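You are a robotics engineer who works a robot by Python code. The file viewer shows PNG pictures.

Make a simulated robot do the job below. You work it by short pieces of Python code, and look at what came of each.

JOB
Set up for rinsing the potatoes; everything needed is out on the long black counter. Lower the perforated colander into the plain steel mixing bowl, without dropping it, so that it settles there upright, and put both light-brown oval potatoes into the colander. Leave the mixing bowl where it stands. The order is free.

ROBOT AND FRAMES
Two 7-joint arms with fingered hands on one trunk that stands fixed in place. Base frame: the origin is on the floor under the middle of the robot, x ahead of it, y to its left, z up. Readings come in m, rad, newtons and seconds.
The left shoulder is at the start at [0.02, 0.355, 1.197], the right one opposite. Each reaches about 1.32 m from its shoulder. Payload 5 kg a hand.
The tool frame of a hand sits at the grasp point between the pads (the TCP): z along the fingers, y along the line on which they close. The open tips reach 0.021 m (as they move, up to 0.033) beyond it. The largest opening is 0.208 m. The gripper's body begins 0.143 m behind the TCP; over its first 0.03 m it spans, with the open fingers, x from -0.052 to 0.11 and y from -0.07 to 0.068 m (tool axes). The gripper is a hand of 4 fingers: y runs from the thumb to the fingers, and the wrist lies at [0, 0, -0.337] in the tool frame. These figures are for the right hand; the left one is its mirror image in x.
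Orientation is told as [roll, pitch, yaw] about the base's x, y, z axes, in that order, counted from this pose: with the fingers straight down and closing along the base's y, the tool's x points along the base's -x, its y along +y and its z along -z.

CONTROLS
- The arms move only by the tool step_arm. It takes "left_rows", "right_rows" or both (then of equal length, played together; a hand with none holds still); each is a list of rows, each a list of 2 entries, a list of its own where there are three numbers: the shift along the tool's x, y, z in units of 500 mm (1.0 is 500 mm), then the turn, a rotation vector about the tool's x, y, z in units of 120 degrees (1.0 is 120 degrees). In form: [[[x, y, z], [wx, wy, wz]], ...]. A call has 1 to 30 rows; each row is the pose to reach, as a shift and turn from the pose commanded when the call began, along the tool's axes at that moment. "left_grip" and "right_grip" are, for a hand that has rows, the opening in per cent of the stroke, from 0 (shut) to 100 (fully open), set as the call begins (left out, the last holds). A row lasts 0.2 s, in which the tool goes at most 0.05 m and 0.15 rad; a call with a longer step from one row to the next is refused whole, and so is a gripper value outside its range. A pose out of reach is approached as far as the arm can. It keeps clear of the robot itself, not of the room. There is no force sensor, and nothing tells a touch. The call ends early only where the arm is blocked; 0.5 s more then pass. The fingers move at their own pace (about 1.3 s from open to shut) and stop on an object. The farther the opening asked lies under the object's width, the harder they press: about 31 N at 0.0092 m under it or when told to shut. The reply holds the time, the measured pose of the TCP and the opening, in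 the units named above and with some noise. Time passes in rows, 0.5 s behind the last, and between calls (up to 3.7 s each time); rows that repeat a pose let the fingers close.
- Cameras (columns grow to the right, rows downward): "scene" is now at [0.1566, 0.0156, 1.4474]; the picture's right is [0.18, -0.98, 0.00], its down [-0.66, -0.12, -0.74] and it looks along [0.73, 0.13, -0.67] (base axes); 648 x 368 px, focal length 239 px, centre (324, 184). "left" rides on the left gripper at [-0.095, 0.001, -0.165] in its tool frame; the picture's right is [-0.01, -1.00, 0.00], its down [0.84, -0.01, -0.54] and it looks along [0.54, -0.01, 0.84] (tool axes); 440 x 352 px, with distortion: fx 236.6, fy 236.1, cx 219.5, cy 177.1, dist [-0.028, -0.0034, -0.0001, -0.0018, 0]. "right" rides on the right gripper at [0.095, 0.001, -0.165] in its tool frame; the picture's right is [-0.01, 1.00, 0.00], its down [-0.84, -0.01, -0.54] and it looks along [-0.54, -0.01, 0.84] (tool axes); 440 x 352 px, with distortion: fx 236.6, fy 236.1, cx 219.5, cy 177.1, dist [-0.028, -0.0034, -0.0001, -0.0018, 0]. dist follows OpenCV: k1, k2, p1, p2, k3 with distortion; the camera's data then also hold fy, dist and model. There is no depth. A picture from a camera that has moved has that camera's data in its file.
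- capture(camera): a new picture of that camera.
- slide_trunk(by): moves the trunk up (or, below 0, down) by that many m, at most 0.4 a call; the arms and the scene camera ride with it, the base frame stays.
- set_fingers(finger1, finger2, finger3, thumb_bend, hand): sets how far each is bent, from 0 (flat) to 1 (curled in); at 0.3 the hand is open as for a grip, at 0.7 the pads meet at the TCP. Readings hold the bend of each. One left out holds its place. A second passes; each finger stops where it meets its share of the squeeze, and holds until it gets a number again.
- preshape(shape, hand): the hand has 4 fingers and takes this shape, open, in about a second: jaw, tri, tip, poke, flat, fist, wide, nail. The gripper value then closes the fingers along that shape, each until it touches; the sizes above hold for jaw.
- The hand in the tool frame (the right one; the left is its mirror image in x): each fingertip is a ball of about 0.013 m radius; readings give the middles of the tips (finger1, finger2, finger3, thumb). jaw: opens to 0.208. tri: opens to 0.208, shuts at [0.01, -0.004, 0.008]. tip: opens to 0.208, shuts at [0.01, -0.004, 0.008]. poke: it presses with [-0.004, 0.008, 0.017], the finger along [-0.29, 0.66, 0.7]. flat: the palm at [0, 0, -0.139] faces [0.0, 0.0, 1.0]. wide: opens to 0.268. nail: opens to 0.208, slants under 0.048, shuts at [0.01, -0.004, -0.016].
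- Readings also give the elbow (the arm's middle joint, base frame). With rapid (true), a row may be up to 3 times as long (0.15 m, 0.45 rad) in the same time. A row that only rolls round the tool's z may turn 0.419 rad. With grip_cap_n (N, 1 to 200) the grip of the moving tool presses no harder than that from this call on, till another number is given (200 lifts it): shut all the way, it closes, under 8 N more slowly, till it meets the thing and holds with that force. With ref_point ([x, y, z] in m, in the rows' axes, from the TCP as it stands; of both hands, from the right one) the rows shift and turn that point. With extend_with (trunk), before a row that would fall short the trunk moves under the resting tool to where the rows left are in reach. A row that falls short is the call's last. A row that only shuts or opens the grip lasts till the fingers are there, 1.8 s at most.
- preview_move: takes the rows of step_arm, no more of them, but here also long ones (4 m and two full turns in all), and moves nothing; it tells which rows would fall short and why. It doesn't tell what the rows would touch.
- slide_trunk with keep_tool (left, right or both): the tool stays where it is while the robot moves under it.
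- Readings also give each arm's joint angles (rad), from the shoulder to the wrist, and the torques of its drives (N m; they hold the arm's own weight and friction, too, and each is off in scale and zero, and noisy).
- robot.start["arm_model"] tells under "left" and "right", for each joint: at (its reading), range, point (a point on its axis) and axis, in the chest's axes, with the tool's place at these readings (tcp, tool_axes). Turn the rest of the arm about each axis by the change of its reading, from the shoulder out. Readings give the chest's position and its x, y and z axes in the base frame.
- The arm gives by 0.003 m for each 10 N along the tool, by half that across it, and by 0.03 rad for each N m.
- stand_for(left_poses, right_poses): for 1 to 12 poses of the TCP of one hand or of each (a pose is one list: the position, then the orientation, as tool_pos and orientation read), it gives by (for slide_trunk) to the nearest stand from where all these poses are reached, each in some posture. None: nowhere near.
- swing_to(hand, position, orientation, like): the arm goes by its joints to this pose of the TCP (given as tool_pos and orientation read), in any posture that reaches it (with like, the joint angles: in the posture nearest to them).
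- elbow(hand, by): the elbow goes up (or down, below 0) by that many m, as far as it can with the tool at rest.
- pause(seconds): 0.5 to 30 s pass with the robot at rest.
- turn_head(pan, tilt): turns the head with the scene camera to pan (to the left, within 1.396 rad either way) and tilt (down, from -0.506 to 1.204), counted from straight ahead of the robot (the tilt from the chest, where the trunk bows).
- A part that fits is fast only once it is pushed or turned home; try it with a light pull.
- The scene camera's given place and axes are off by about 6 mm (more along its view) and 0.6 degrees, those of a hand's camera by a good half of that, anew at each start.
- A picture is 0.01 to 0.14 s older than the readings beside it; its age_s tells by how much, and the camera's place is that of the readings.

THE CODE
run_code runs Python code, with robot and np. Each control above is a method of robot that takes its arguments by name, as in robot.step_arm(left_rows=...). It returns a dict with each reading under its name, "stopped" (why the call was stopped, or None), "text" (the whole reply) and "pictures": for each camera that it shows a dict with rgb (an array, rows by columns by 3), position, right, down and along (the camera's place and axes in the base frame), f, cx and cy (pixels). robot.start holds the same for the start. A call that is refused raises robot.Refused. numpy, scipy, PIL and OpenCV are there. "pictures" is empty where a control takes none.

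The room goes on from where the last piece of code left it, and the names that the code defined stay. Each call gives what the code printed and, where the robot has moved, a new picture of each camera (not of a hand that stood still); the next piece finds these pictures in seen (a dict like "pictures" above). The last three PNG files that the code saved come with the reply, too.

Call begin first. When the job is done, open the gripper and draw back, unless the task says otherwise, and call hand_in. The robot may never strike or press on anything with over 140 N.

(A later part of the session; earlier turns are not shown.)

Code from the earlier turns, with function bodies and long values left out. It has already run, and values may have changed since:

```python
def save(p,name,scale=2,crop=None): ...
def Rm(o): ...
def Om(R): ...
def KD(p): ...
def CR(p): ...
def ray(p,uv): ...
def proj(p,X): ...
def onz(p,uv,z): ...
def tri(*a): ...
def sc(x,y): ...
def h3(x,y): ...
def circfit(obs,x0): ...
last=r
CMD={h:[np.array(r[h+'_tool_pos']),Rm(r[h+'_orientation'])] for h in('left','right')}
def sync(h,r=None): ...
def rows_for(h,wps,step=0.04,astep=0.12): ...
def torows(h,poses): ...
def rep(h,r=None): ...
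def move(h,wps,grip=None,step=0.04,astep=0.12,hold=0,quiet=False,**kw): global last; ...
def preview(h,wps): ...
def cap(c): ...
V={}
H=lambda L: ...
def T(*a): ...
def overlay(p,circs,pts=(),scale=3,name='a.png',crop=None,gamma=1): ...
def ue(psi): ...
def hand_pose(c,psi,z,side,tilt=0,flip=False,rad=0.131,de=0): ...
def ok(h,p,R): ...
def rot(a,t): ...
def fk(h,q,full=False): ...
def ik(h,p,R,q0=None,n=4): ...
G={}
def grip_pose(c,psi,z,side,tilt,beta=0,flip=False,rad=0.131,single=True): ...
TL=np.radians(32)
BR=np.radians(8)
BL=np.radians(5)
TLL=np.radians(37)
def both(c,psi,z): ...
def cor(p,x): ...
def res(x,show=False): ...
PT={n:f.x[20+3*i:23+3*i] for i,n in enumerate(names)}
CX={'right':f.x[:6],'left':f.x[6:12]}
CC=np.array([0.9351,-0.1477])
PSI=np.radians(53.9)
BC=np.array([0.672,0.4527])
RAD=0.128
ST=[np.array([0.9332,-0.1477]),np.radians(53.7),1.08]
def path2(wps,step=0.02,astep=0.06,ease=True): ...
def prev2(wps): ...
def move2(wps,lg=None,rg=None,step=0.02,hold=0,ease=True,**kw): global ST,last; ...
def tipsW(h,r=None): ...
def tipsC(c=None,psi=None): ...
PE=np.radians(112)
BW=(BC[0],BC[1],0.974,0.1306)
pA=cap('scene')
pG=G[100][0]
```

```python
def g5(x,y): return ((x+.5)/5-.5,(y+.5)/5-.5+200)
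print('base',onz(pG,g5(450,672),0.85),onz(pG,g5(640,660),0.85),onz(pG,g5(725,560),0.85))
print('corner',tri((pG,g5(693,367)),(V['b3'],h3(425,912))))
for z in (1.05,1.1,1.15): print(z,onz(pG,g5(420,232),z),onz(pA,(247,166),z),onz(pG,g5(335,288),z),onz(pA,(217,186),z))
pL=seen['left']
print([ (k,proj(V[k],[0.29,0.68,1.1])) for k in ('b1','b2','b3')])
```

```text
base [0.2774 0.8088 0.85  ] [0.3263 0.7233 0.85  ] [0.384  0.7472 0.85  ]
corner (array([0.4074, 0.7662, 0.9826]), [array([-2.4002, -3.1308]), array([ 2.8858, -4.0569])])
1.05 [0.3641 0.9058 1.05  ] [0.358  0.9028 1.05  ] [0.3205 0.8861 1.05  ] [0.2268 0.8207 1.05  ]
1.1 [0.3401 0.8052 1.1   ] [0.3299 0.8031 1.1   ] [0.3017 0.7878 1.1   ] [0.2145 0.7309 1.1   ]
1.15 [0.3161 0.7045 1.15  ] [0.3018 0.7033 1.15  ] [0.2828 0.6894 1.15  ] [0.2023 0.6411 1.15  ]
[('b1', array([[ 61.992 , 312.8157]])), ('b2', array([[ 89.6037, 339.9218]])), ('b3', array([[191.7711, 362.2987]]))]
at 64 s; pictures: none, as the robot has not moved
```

```python
robot.turn_head(pan=-0.05,tilt=0.6)
move2([(BC,PE,1.10)],step=0.03)
move2([(CC,PSI,1.08)],step=0.04)
move2([(CC,PSI,1.005)],hold=2); tipsC()
def look(circs,extra=(),gamma=0.7):
    out={}
    for h,n in(('left','a.png'),('right','b.png')):
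        p=cap(h); out[h]=p
        overlay(cor(p,CX[h]),circs,list(tipsW(h))+list(extra),name=n,gamma=gamma)
    return out
o1=look([(CC[0],CC[1],0.9749,0.1202)],[PT['Am'],PT['Bm']])
```

```text
left t 67.1 pos [0.6394 0.581  1.1245] ori [-0.111 -0.64   0.45 ] w 0.0744 err [-0.0009  0.0008  0.0007] stop None
   q [2.286, 1.393, -1.876, 2.236, -1.803, 1.506, -0.346] tau [24.6, -23.29, 26.88, -7.14, -2.44, -2.5, -0.66] elb [0.1238, 0.852, 1.271]
right t 67.1 pos [0.74   0.3385 1.1241] ori [-0.16   0.55  -2.845] w 0.075 err [ 0.     -0.0003  0.0022] stop None
   q [1.911, -0.192, -1.553, 1.216, -1.672, 1.258, -0.436] tau [58.45, 14.1, 21.79, -11.7, -2.37, -2.28, -0.96] elb [0.4864, -0.2215, 1.3634]
left t 73.6 pos [ 1.0253 -0.0533  1.1058] ori [-0.107 -0.644 -0.566] w 0.0745 err [-0.0013  0.0001  0.002 ] stop None
   q [1.81, 0.131, -1.649, 0.904, -1.381, 1.03, -1.391] tau [69.18, 2.7, 25.0, -4.56, 0.33, -4.06, -0.69] elb [0.5182, 0.389, 1.3164]
right t 73.6 pos [ 0.8732 -0.2635  1.1029] ori [-0.161  0.551  2.429] w 0.075 err [-0.0011  0.0021  0.001 ] stop None
   q [1.972, 0.534, -1.754, 1.62, -1.798, 1.524, 0.162] tau [63.48, -0.67, 26.24, -11.96, -3.15, -0.53, -0.78] elb [0.4451, -0.5825, 1.3672]
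left t 75.3 pos [ 1.0272 -0.054   1.0301] ori [-0.105 -0.645 -0.566] w 0.0745 err [ 0.0006 -0.0006  0.0013] stop None
   q [1.74, 0.154, -1.681, 0.963, -1.435, 0.946, -1.353] tau [70.34, 1.03, 25.69, -5.07, 0.26, -3.96, -0.75] elb [0.5212, 0.3939, 1.2777]
right t 75.3 pos [ 0.875  -0.2636  1.0278] ori [-0.161  0.553  2.429] w 0.075 err [0.0007 0.002  0.0009] stop None
   q [1.902, 0.543, -1.801, 1.663, -1.869, 1.463, 0.229] tau [65.61, 2.48, 25.76, -9.79, -2.88, -0.5, -0.74] elb [0.4522, -0.5878, 1.3354]
left tips (u,e,z) [[0.1802, 0.0476, 1.0357], [0.1781, 0.0019, 1.0016], [0.078, 0.0017, 1.0089], [0.082, 0.0471, 1.0452]] [0.56, 0.56, 0.56, 0.56]
right tips (u,e,z) [[-0.1792, 0.0489, 1.0297], [-0.1758, -0.0006, 0.999], [-0.076, -0.0001, 1.0119], [-0.0809, 0.0487, 1.0434]] [0.56, 0.56, 0.56, 0.55]
at 75 s; pictures: scene, right, left, a.png, b.png
```

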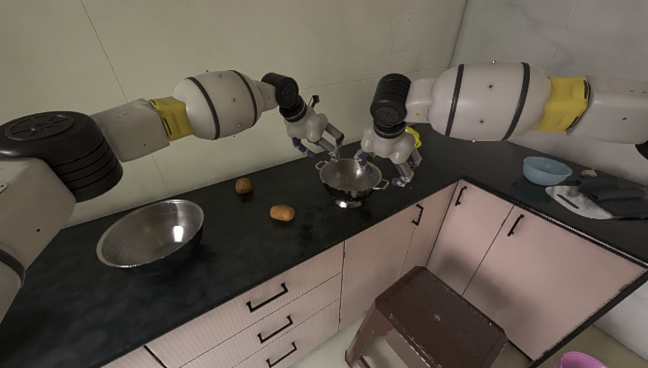

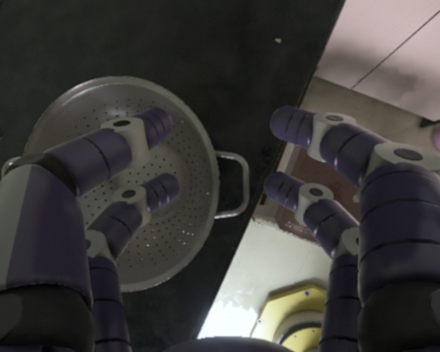

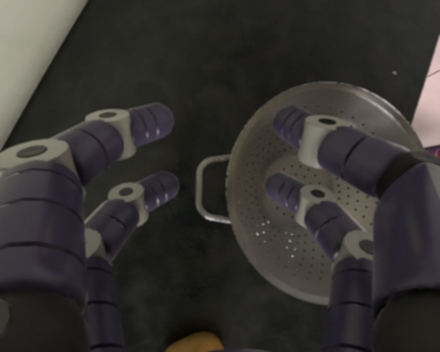

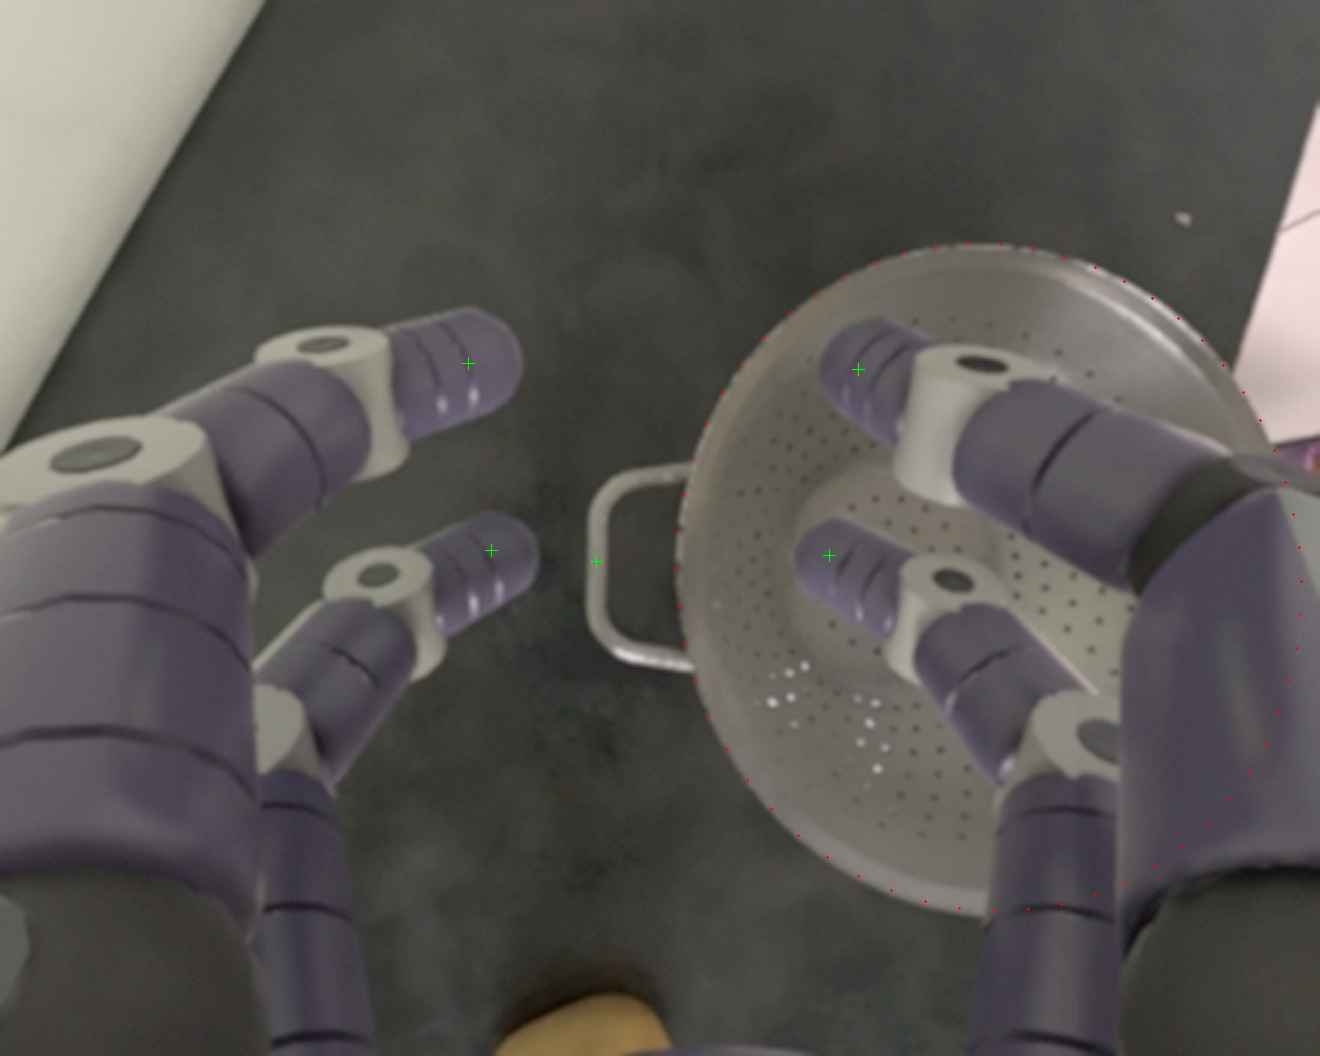

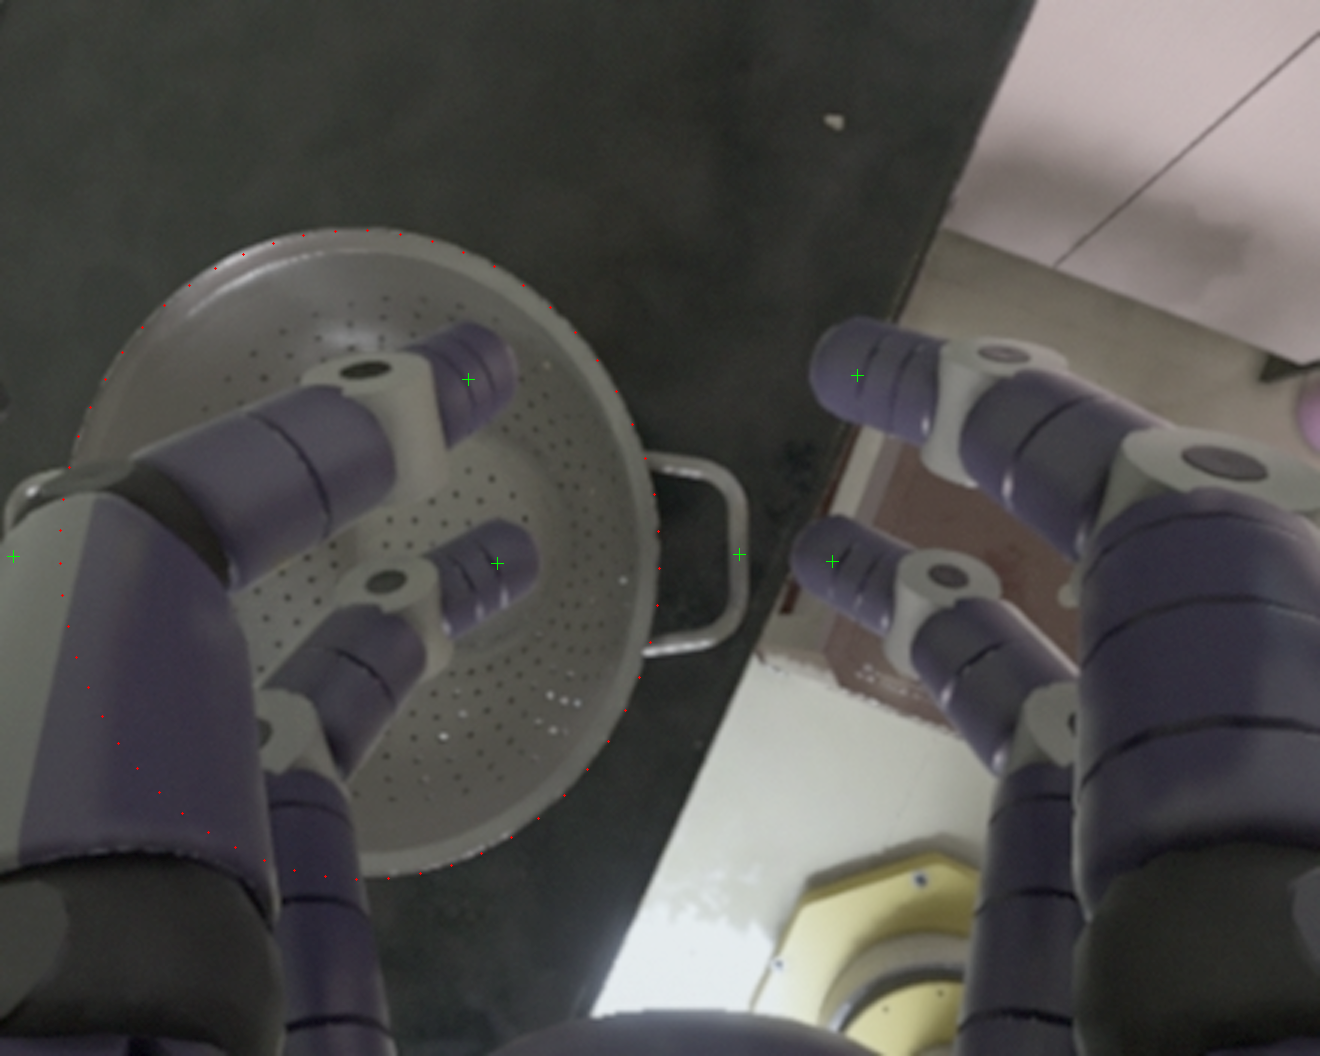

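```python
move2([(CC,PSI,0.959)],step=0.012,hold=1); tipsC()
move2([(CC,PSI,0.959)],lg=20,rg=20,hold=5); tipsC()
o2=look([(CC[0],CC[1],0.9749,0.1202)],[PT['Am'],PT['Bm']])
save(cap('scene'),'c.png',8,(290,125,430,220))
```

```text
left t 76.9 pos [ 1.0261 -0.0547  0.9842] ori [-0.105 -0.645 -0.566] w 0.0745 err [-0.0005 -0.0013  0.0014] stop None
   q [1.707, 0.162, -1.717, 0.991, -1.45, 0.89, -1.333] tau [69.64, 2.21, 28.18, -2.86, 0.22, -4.02, -0.82] elb [0.5246, 0.4038, 1.2603]
right t 76.9 pos [ 0.8737 -0.2642  0.9817] ori [-0.159  0.553  2.429] w 0.075 err [-0.0006  0.0014  0.0008] stop None
   q [1.868, 0.543, -1.838, 1.682, -1.911, 1.421, 0.271] tau [66.01, -1.86, 26.77, -11.4, -3.0, -0.01, -0.84] elb [0.4578, -0.5889, 1.3209]
left tips (u,e,z) [[0.179, 0.0472, 0.9898], [0.1769, 0.0014, 0.9557], [0.0768, 0.0012, 0.963], [0.0808, 0.0466, 0.9993]] [0.56, 0.56, 0.56, 0.56]
right tips (u,e,z) [[-0.1805, 0.0482, 0.9837], [-0.1771, -0.0014, 0.953], [-0.0773, -0.0008, 0.9657], [-0.0821, 0.0481, 0.9972]] [0.56, 0.56, 0.56, 0.55]
left t 79.0 pos [ 1.026  -0.0543  0.9845] ori [-0.108 -0.644 -0.563] w 0.0415 err [-0.0006 -0.0009  0.0017] stop None
   q [1.707, 0.162, -1.717, 0.991, -1.45, 0.89, -1.333] tau [69.42, 3.53, 28.86, -3.61, 0.03, -3.94, -0.91] elb [0.5246, 0.4038, 1.2603]
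right t 79.0 pos [ 0.8736 -0.2639  0.9819] ori [-0.166  0.551  2.426] w 0.0415 err [-0.0007  0.0017  0.001 ] stop None
   q [1.866, 0.545, -1.838, 1.684, -1.911, 1.419, 0.272] tau [66.07, 1.98, 26.68, -10.82, -2.61, -0.33, -0.85] elb [0.4578, -0.5889, 1.3209]
left tips (u,e,z) [[0.1635, 0.0469, 0.9921], [0.1601, -0.0003, 0.9579], [0.093, 0.0012, 0.9625], [0.0951, 0.0469, 0.998]] [0.62, 0.62, 0.62, 0.62]
right tips (u,e,z) [[-0.1654, 0.0476, 0.9859], [-0.1607, -0.0013, 0.954], [-0.0936, -0.001, 0.9636], [-0.0974, 0.0474, 0.9951]] [0.62, 0.62, 0.62, 0.62]
at 79 s; pictures: scene, right, left, a.png, b.png, c.png
```

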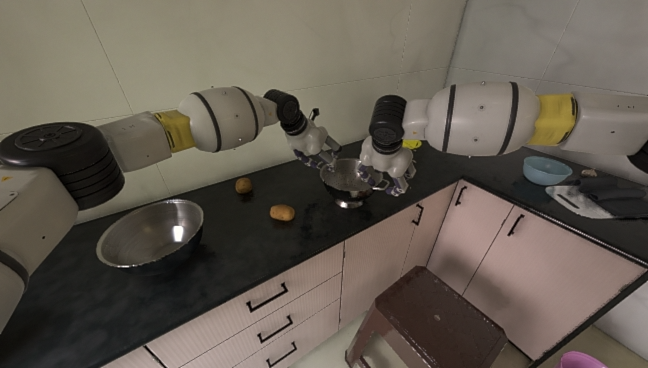

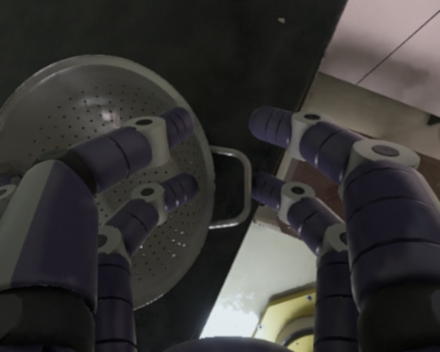

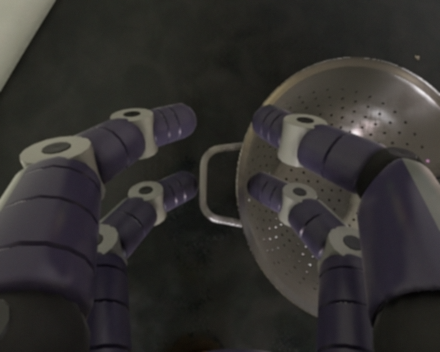

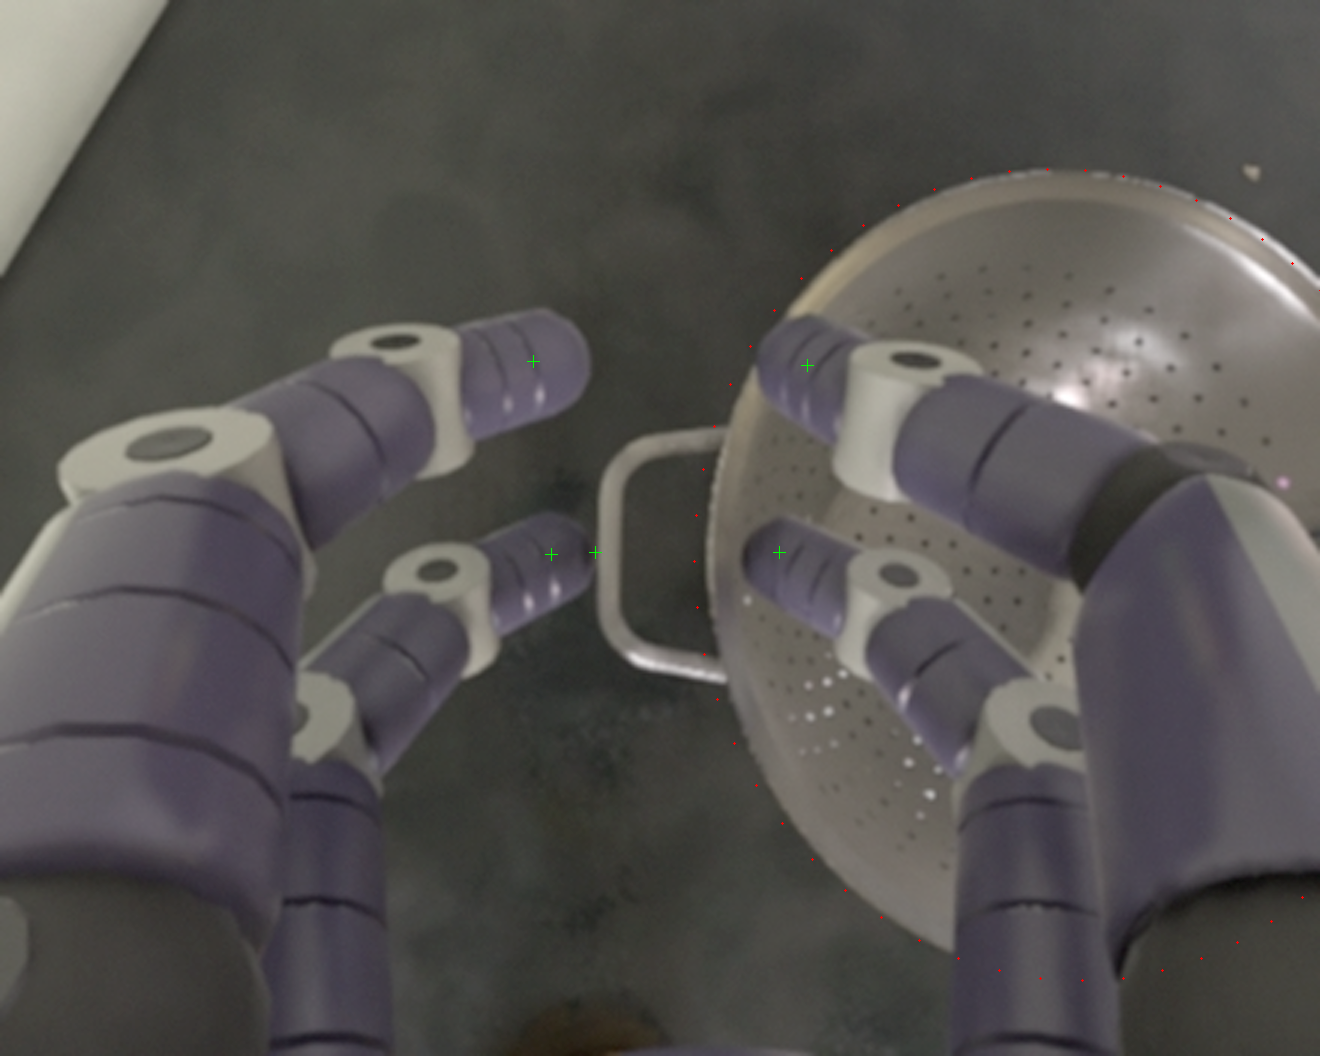

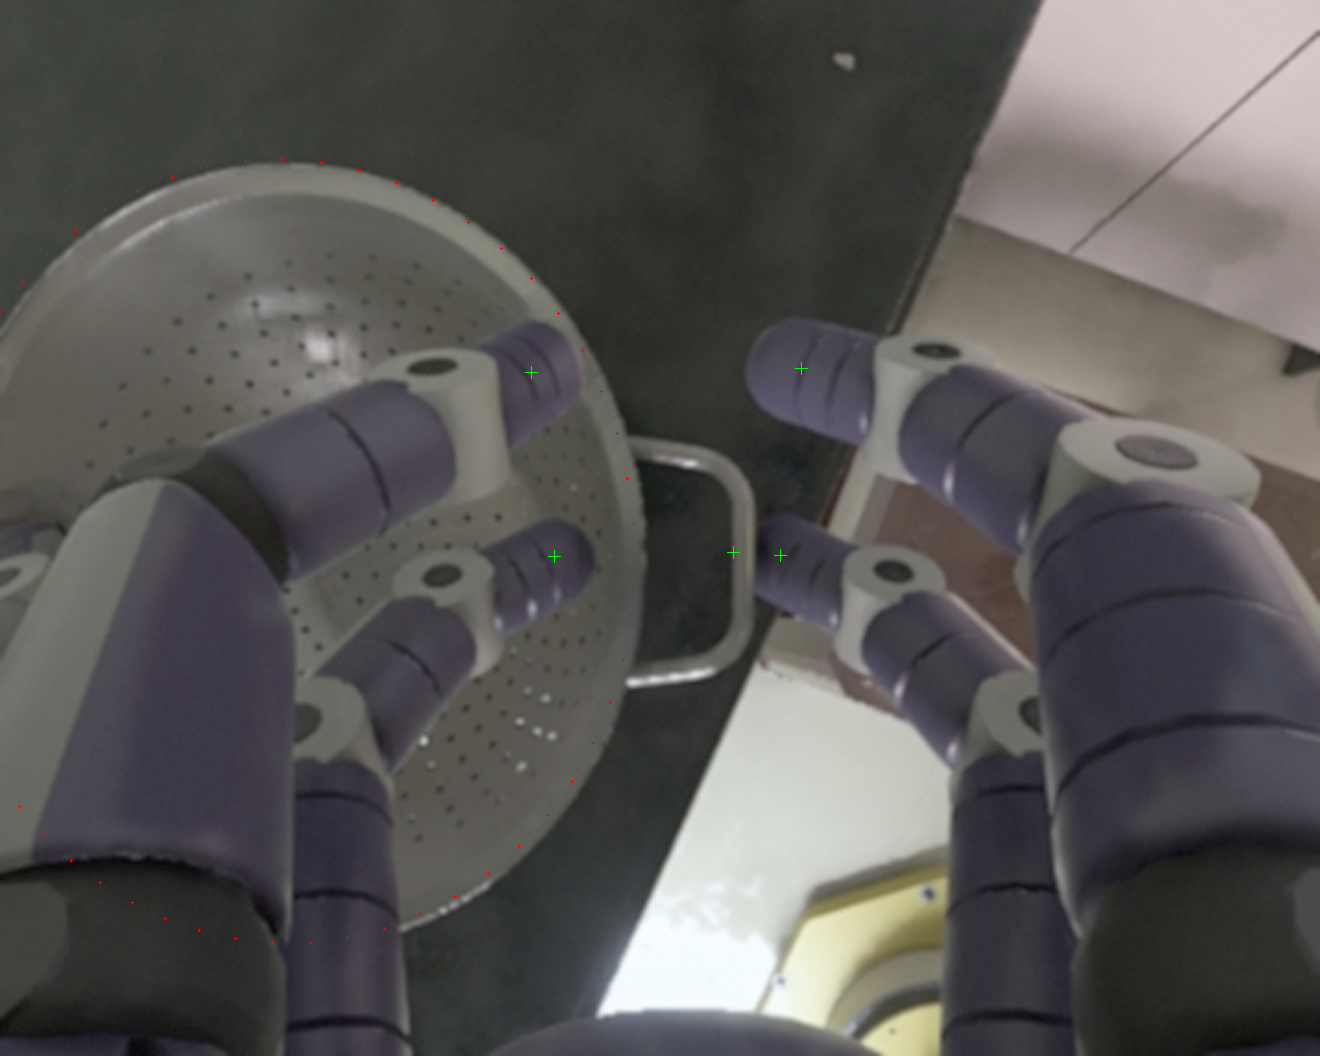

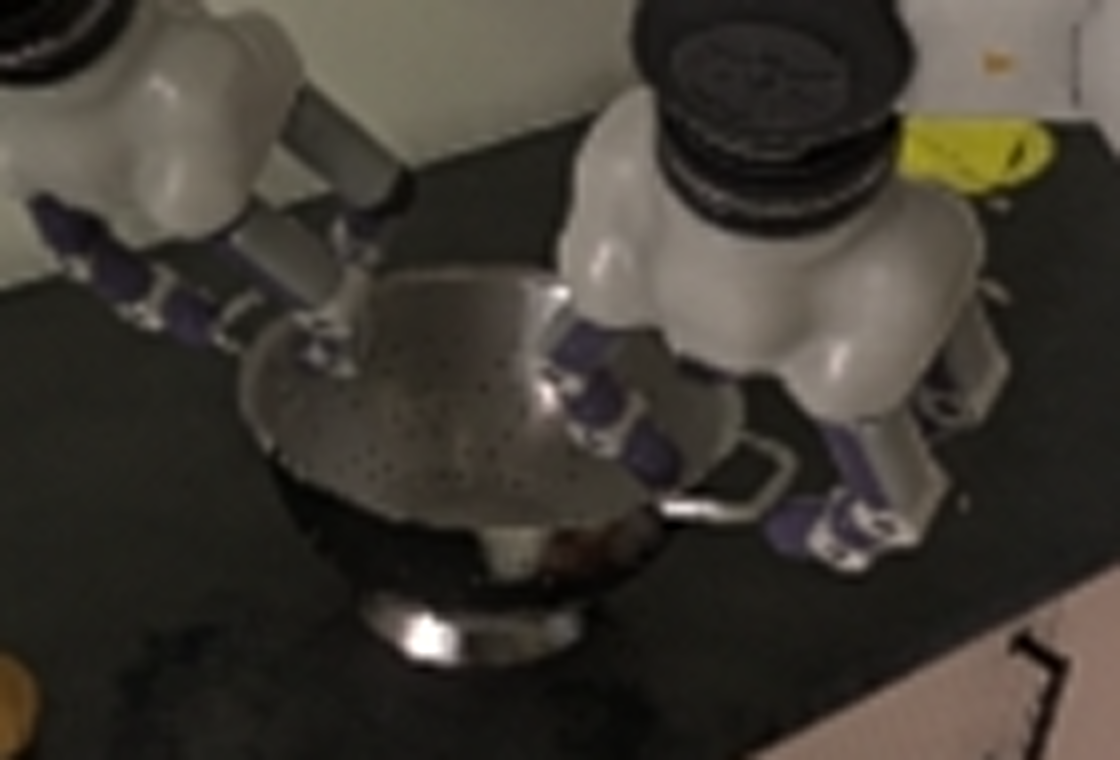

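```python
OFF={'left':np.array([0,0,-0.004]),'right':np.zeros(3)}
def both(c,psi,z):
    l=grip_pose(c,psi,z,1,TLL,BL,False,RAD); r=grip_pose(c,psi,z,-1,TL,BR,True,RAD)
    u,e=ue(psi); M=np.array([u,e,[0,0,1]]).T
    return (l[0]+M@OFF['left'],l[1]),(r[0]+M@OFF['right'],r[1])
move2([(CC,PSI,0.959)],hold=2); tipsC()
move2([(CC,PSI,0.959)],lg=13.5,rg=13.5,hold=6); tipsC()
o3=look([(CC[0],CC[1],0.9749,0.1202)],[PT['Am'],PT['Bm']])
save(cap('scene'),'c.png',8,(290,125,430,220))
```

```text
left t 79.8 pos [ 1.0244 -0.0523  0.9802] ori [-0.108 -0.644 -0.563] w 0.041 err [-0.0022  0.0011  0.0014] stop None
   q [1.703, 0.162, -1.719, 0.991, -1.452, 0.887, -1.333] tau [69.61, 3.94, 26.22, -3.0, -0.17, -3.6, -0.84] elb [0.5265, 0.4015, 1.2578]
right t 79.8 pos [ 0.8736 -0.2639  0.982 ] ori [-0.166  0.551  2.426] w 0.0415 err [-0.0007  0.0017  0.0011] stop None
   q [1.866, 0.545, -1.838, 1.684, -1.911, 1.419, 0.272] tau [64.86, 1.07, 25.32, -10.71, -2.72, -0.03, -0.66] elb [0.4569, -0.5889, 1.3184]
left tips (u,e,z) [[0.1641, 0.0444, 0.9878], [0.1608, -0.0027, 0.9536], [0.0936, -0.0013, 0.9582], [0.0958, 0.0444, 0.9937]] [0.62, 0.62, 0.62, 0.62]
right tips (u,e,z) [[-0.1654, 0.0476, 0.986], [-0.1607, -0.0013, 0.9541], [-0.0936, -0.001, 0.9637], [-0.0974, 0.0474, 0.9952]] [0.62, 0.62, 0.62, 0.62]
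left t 82.0 pos [ 1.0245 -0.0541  0.9809] ori [-0.108 -0.643 -0.561] w 0.0279 err [-0.0021 -0.0007  0.0021] stop None
   q [1.703, 0.162, -1.717, 0.99, -1.45, 0.888, -1.333] tau [69.44, 6.11, 25.2, -7.05, -1.02, -3.83, -0.93] elb [0.5242, 0.4015, 1.2623]
right t 82.0 pos [ 0.8737 -0.2622  0.9817] ori [-0.167  0.552  2.423] w 0.0278 err [-0.0006  0.0034  0.0008] stop None
   q [1.866, 0.545, -1.836, 1.684, -1.911, 1.419, 0.276] tau [64.43, 0.91, 23.81, -9.62, -2.85, 1.1, -0.75] elb [0.4571, -0.5875, 1.3187]
left tips (u,e,z) [[0.1564, 0.0456, 0.9891], [0.1528, -0.0012, 0.9547], [0.0975, -0.0011, 0.9585], [0.1035, 0.0448, 0.994]] [0.65, 0.64, 0.64, 0.65]
right tips (u,e,z) [[-0.155, 0.0461, 0.9866], [-0.1524, -0.0019, 0.9553], [-0.0968, -0.0028, 0.9626], [-0.1028, 0.0479, 0.993]] [0.65, 0.64, 0.64, 0.65]
at 82 s; pictures: scene, right, left, a.png, b.png, c.png
```

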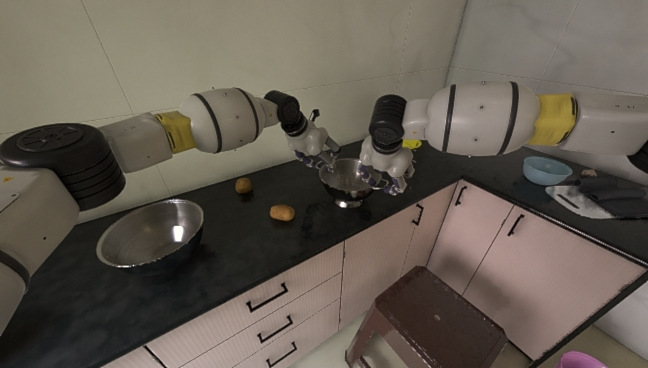

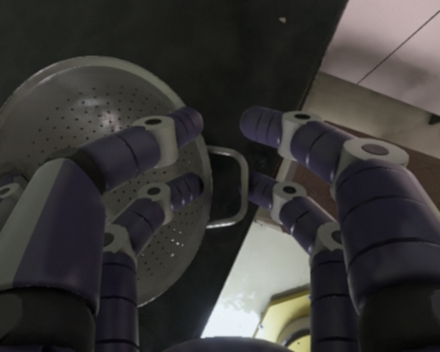

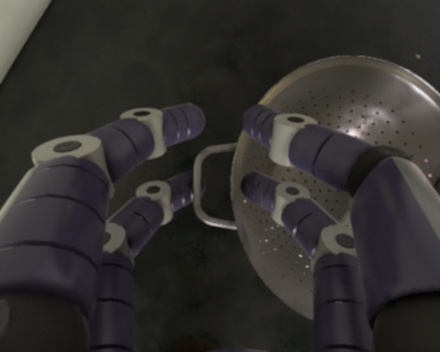

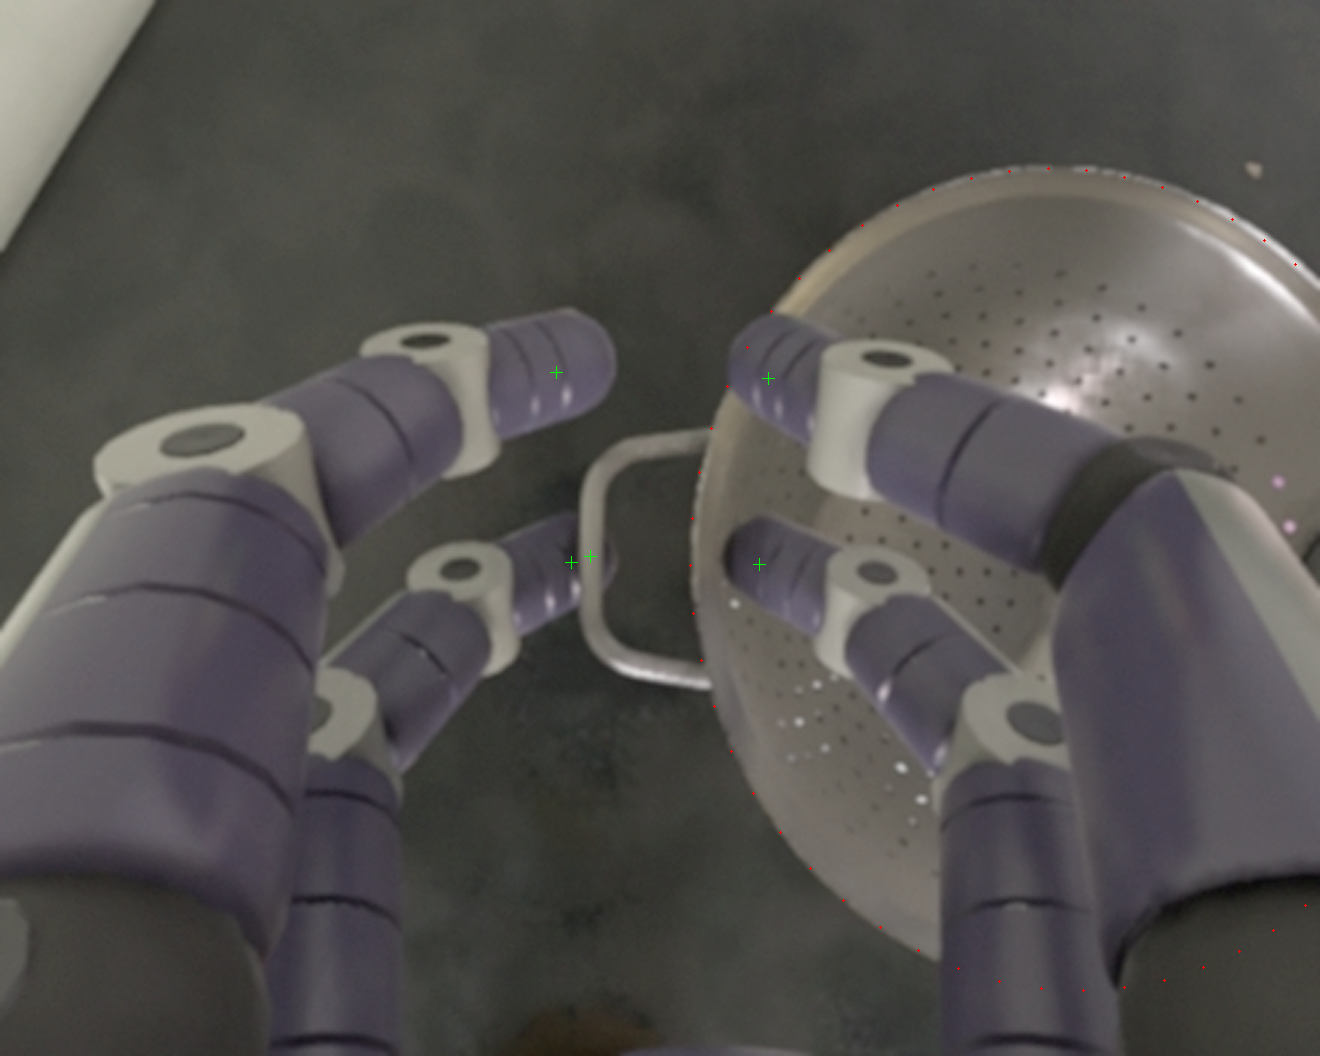

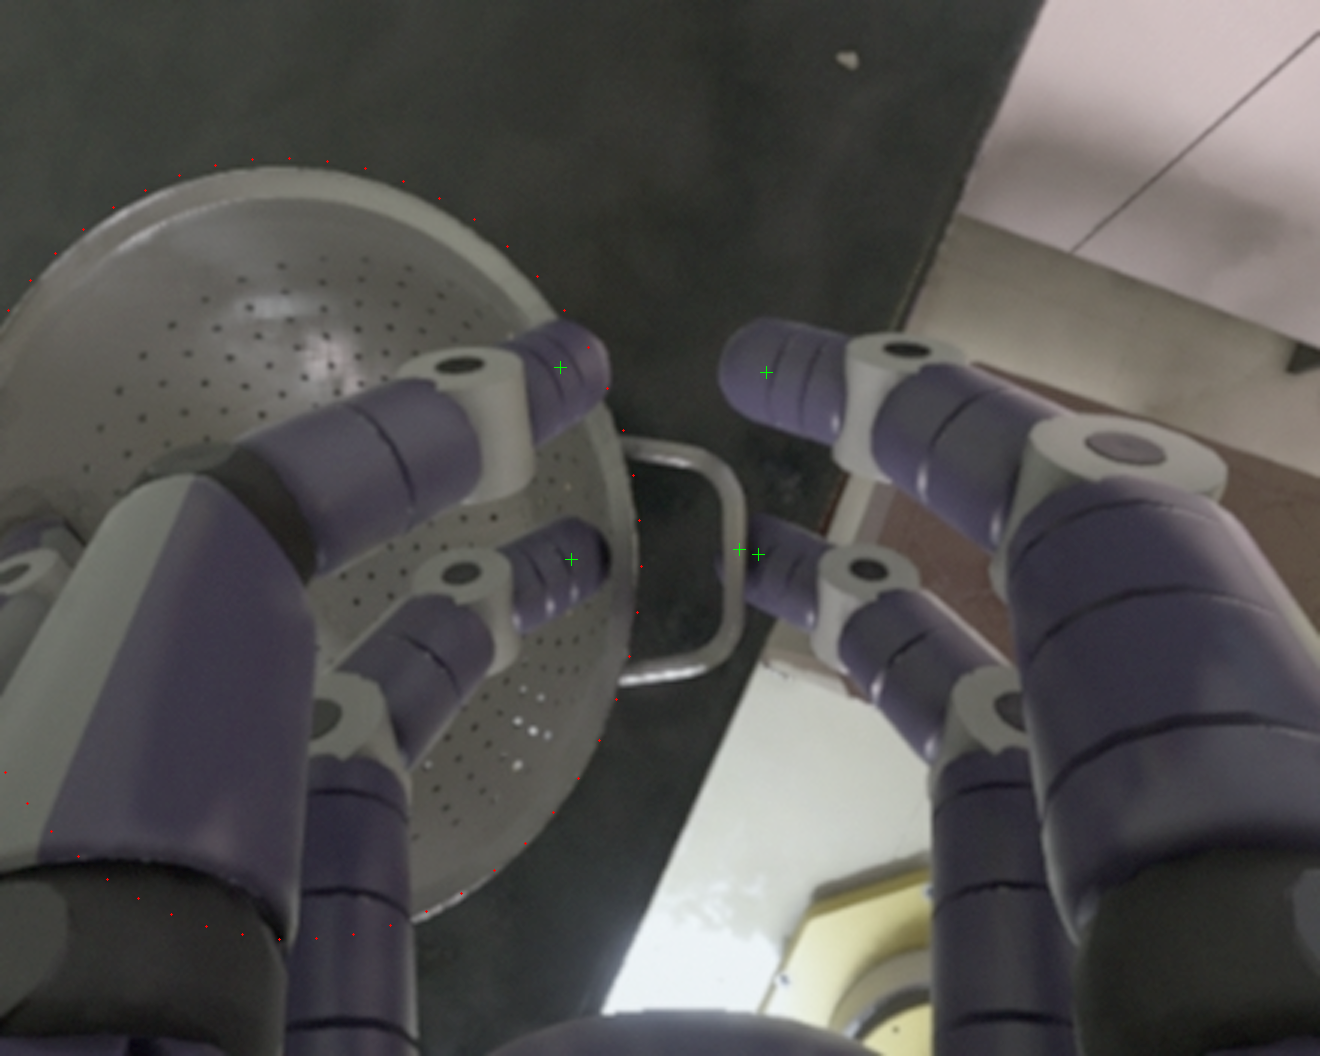

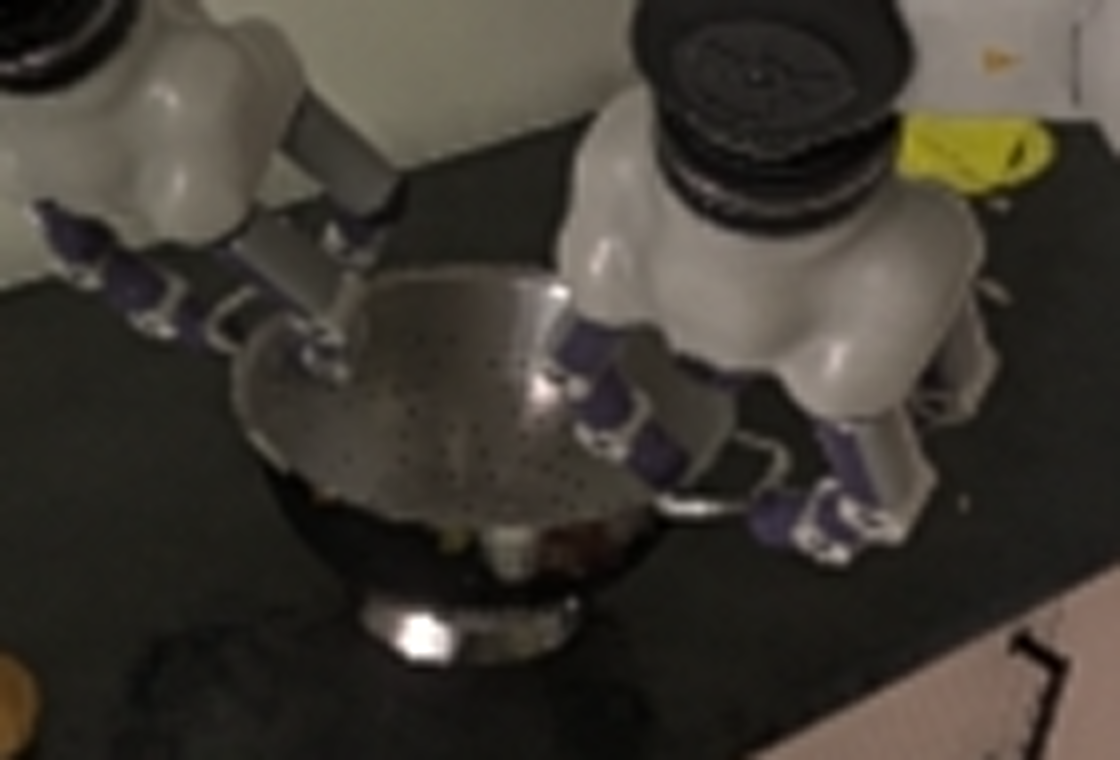

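```python
move2([(CC,PSI,0.979)],step=0.006,hold=3); tipsC()
last=robot.pause(seconds=3); tipsC()
def colc(): return [(ST[0][0],ST[0][1],ST[2]+0.016,0.1202)]
o4=look(colc())
save(cap('scene'),'c.png',8,(290,125,430,220))
```

```text
left t 84.3 pos [ 1.026  -0.0551  0.999 ] ori [-0.113 -0.645 -0.561] w 0.0281 err [-0.0006 -0.0017  0.0002] stop None
   q [1.719, 0.157, -1.705, 0.981, -1.44, 0.909, -1.339] tau [71.92, 8.95, 25.54, -5.54, -1.12, -3.82, -0.97] elb [0.5256, 0.4008, 1.2659]
right t 84.3 pos [ 0.8739 -0.263   0.9995] ori [-0.17   0.551  2.421] w 0.0275 err [-0.0004  0.0026 -0.0014] stop None
   q [1.883, 0.545, -1.822, 1.679, -1.894, 1.435, 0.262] tau [64.48, -0.15, 24.53, -10.84, -2.99, 1.41, -0.65] elb [0.4541, -0.5893, 1.3271]
left tips (u,e,z) [[0.1565, 0.0475, 1.0071], [0.1528, 0.0008, 0.9727], [0.0991, 0.0006, 0.9777], [0.1035, 0.0465, 1.0123]] [0.65, 0.64, 0.64, 0.65]
right tips (u,e,z) [[-0.1555, 0.0467, 1.0043], [-0.1528, -0.0013, 0.973], [-0.0973, -0.0017, 0.9811], [-0.1034, 0.0486, 1.0109]] [0.65, 0.64, 0.64, 0.65]
left tips (u,e,z) [[0.1562, 0.0474, 1.0071], [0.1524, 0.0007, 0.9727], [0.0987, 0.0007, 0.9777], [0.1032, 0.0466, 1.0123]] [0.65, 0.65, 0.65, 0.65]
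right tips (u,e,z) [[-0.1553, 0.0466, 1.0043], [-0.1526, -0.0014, 0.973], [-0.0999, -0.0012, 0.9811], [-0.1033, 0.0486, 1.0109]] [0.65, 0.64, 0.65, 0.65]
at 87 s; pictures: scene, right, left, a.png, b.png, c.png
```

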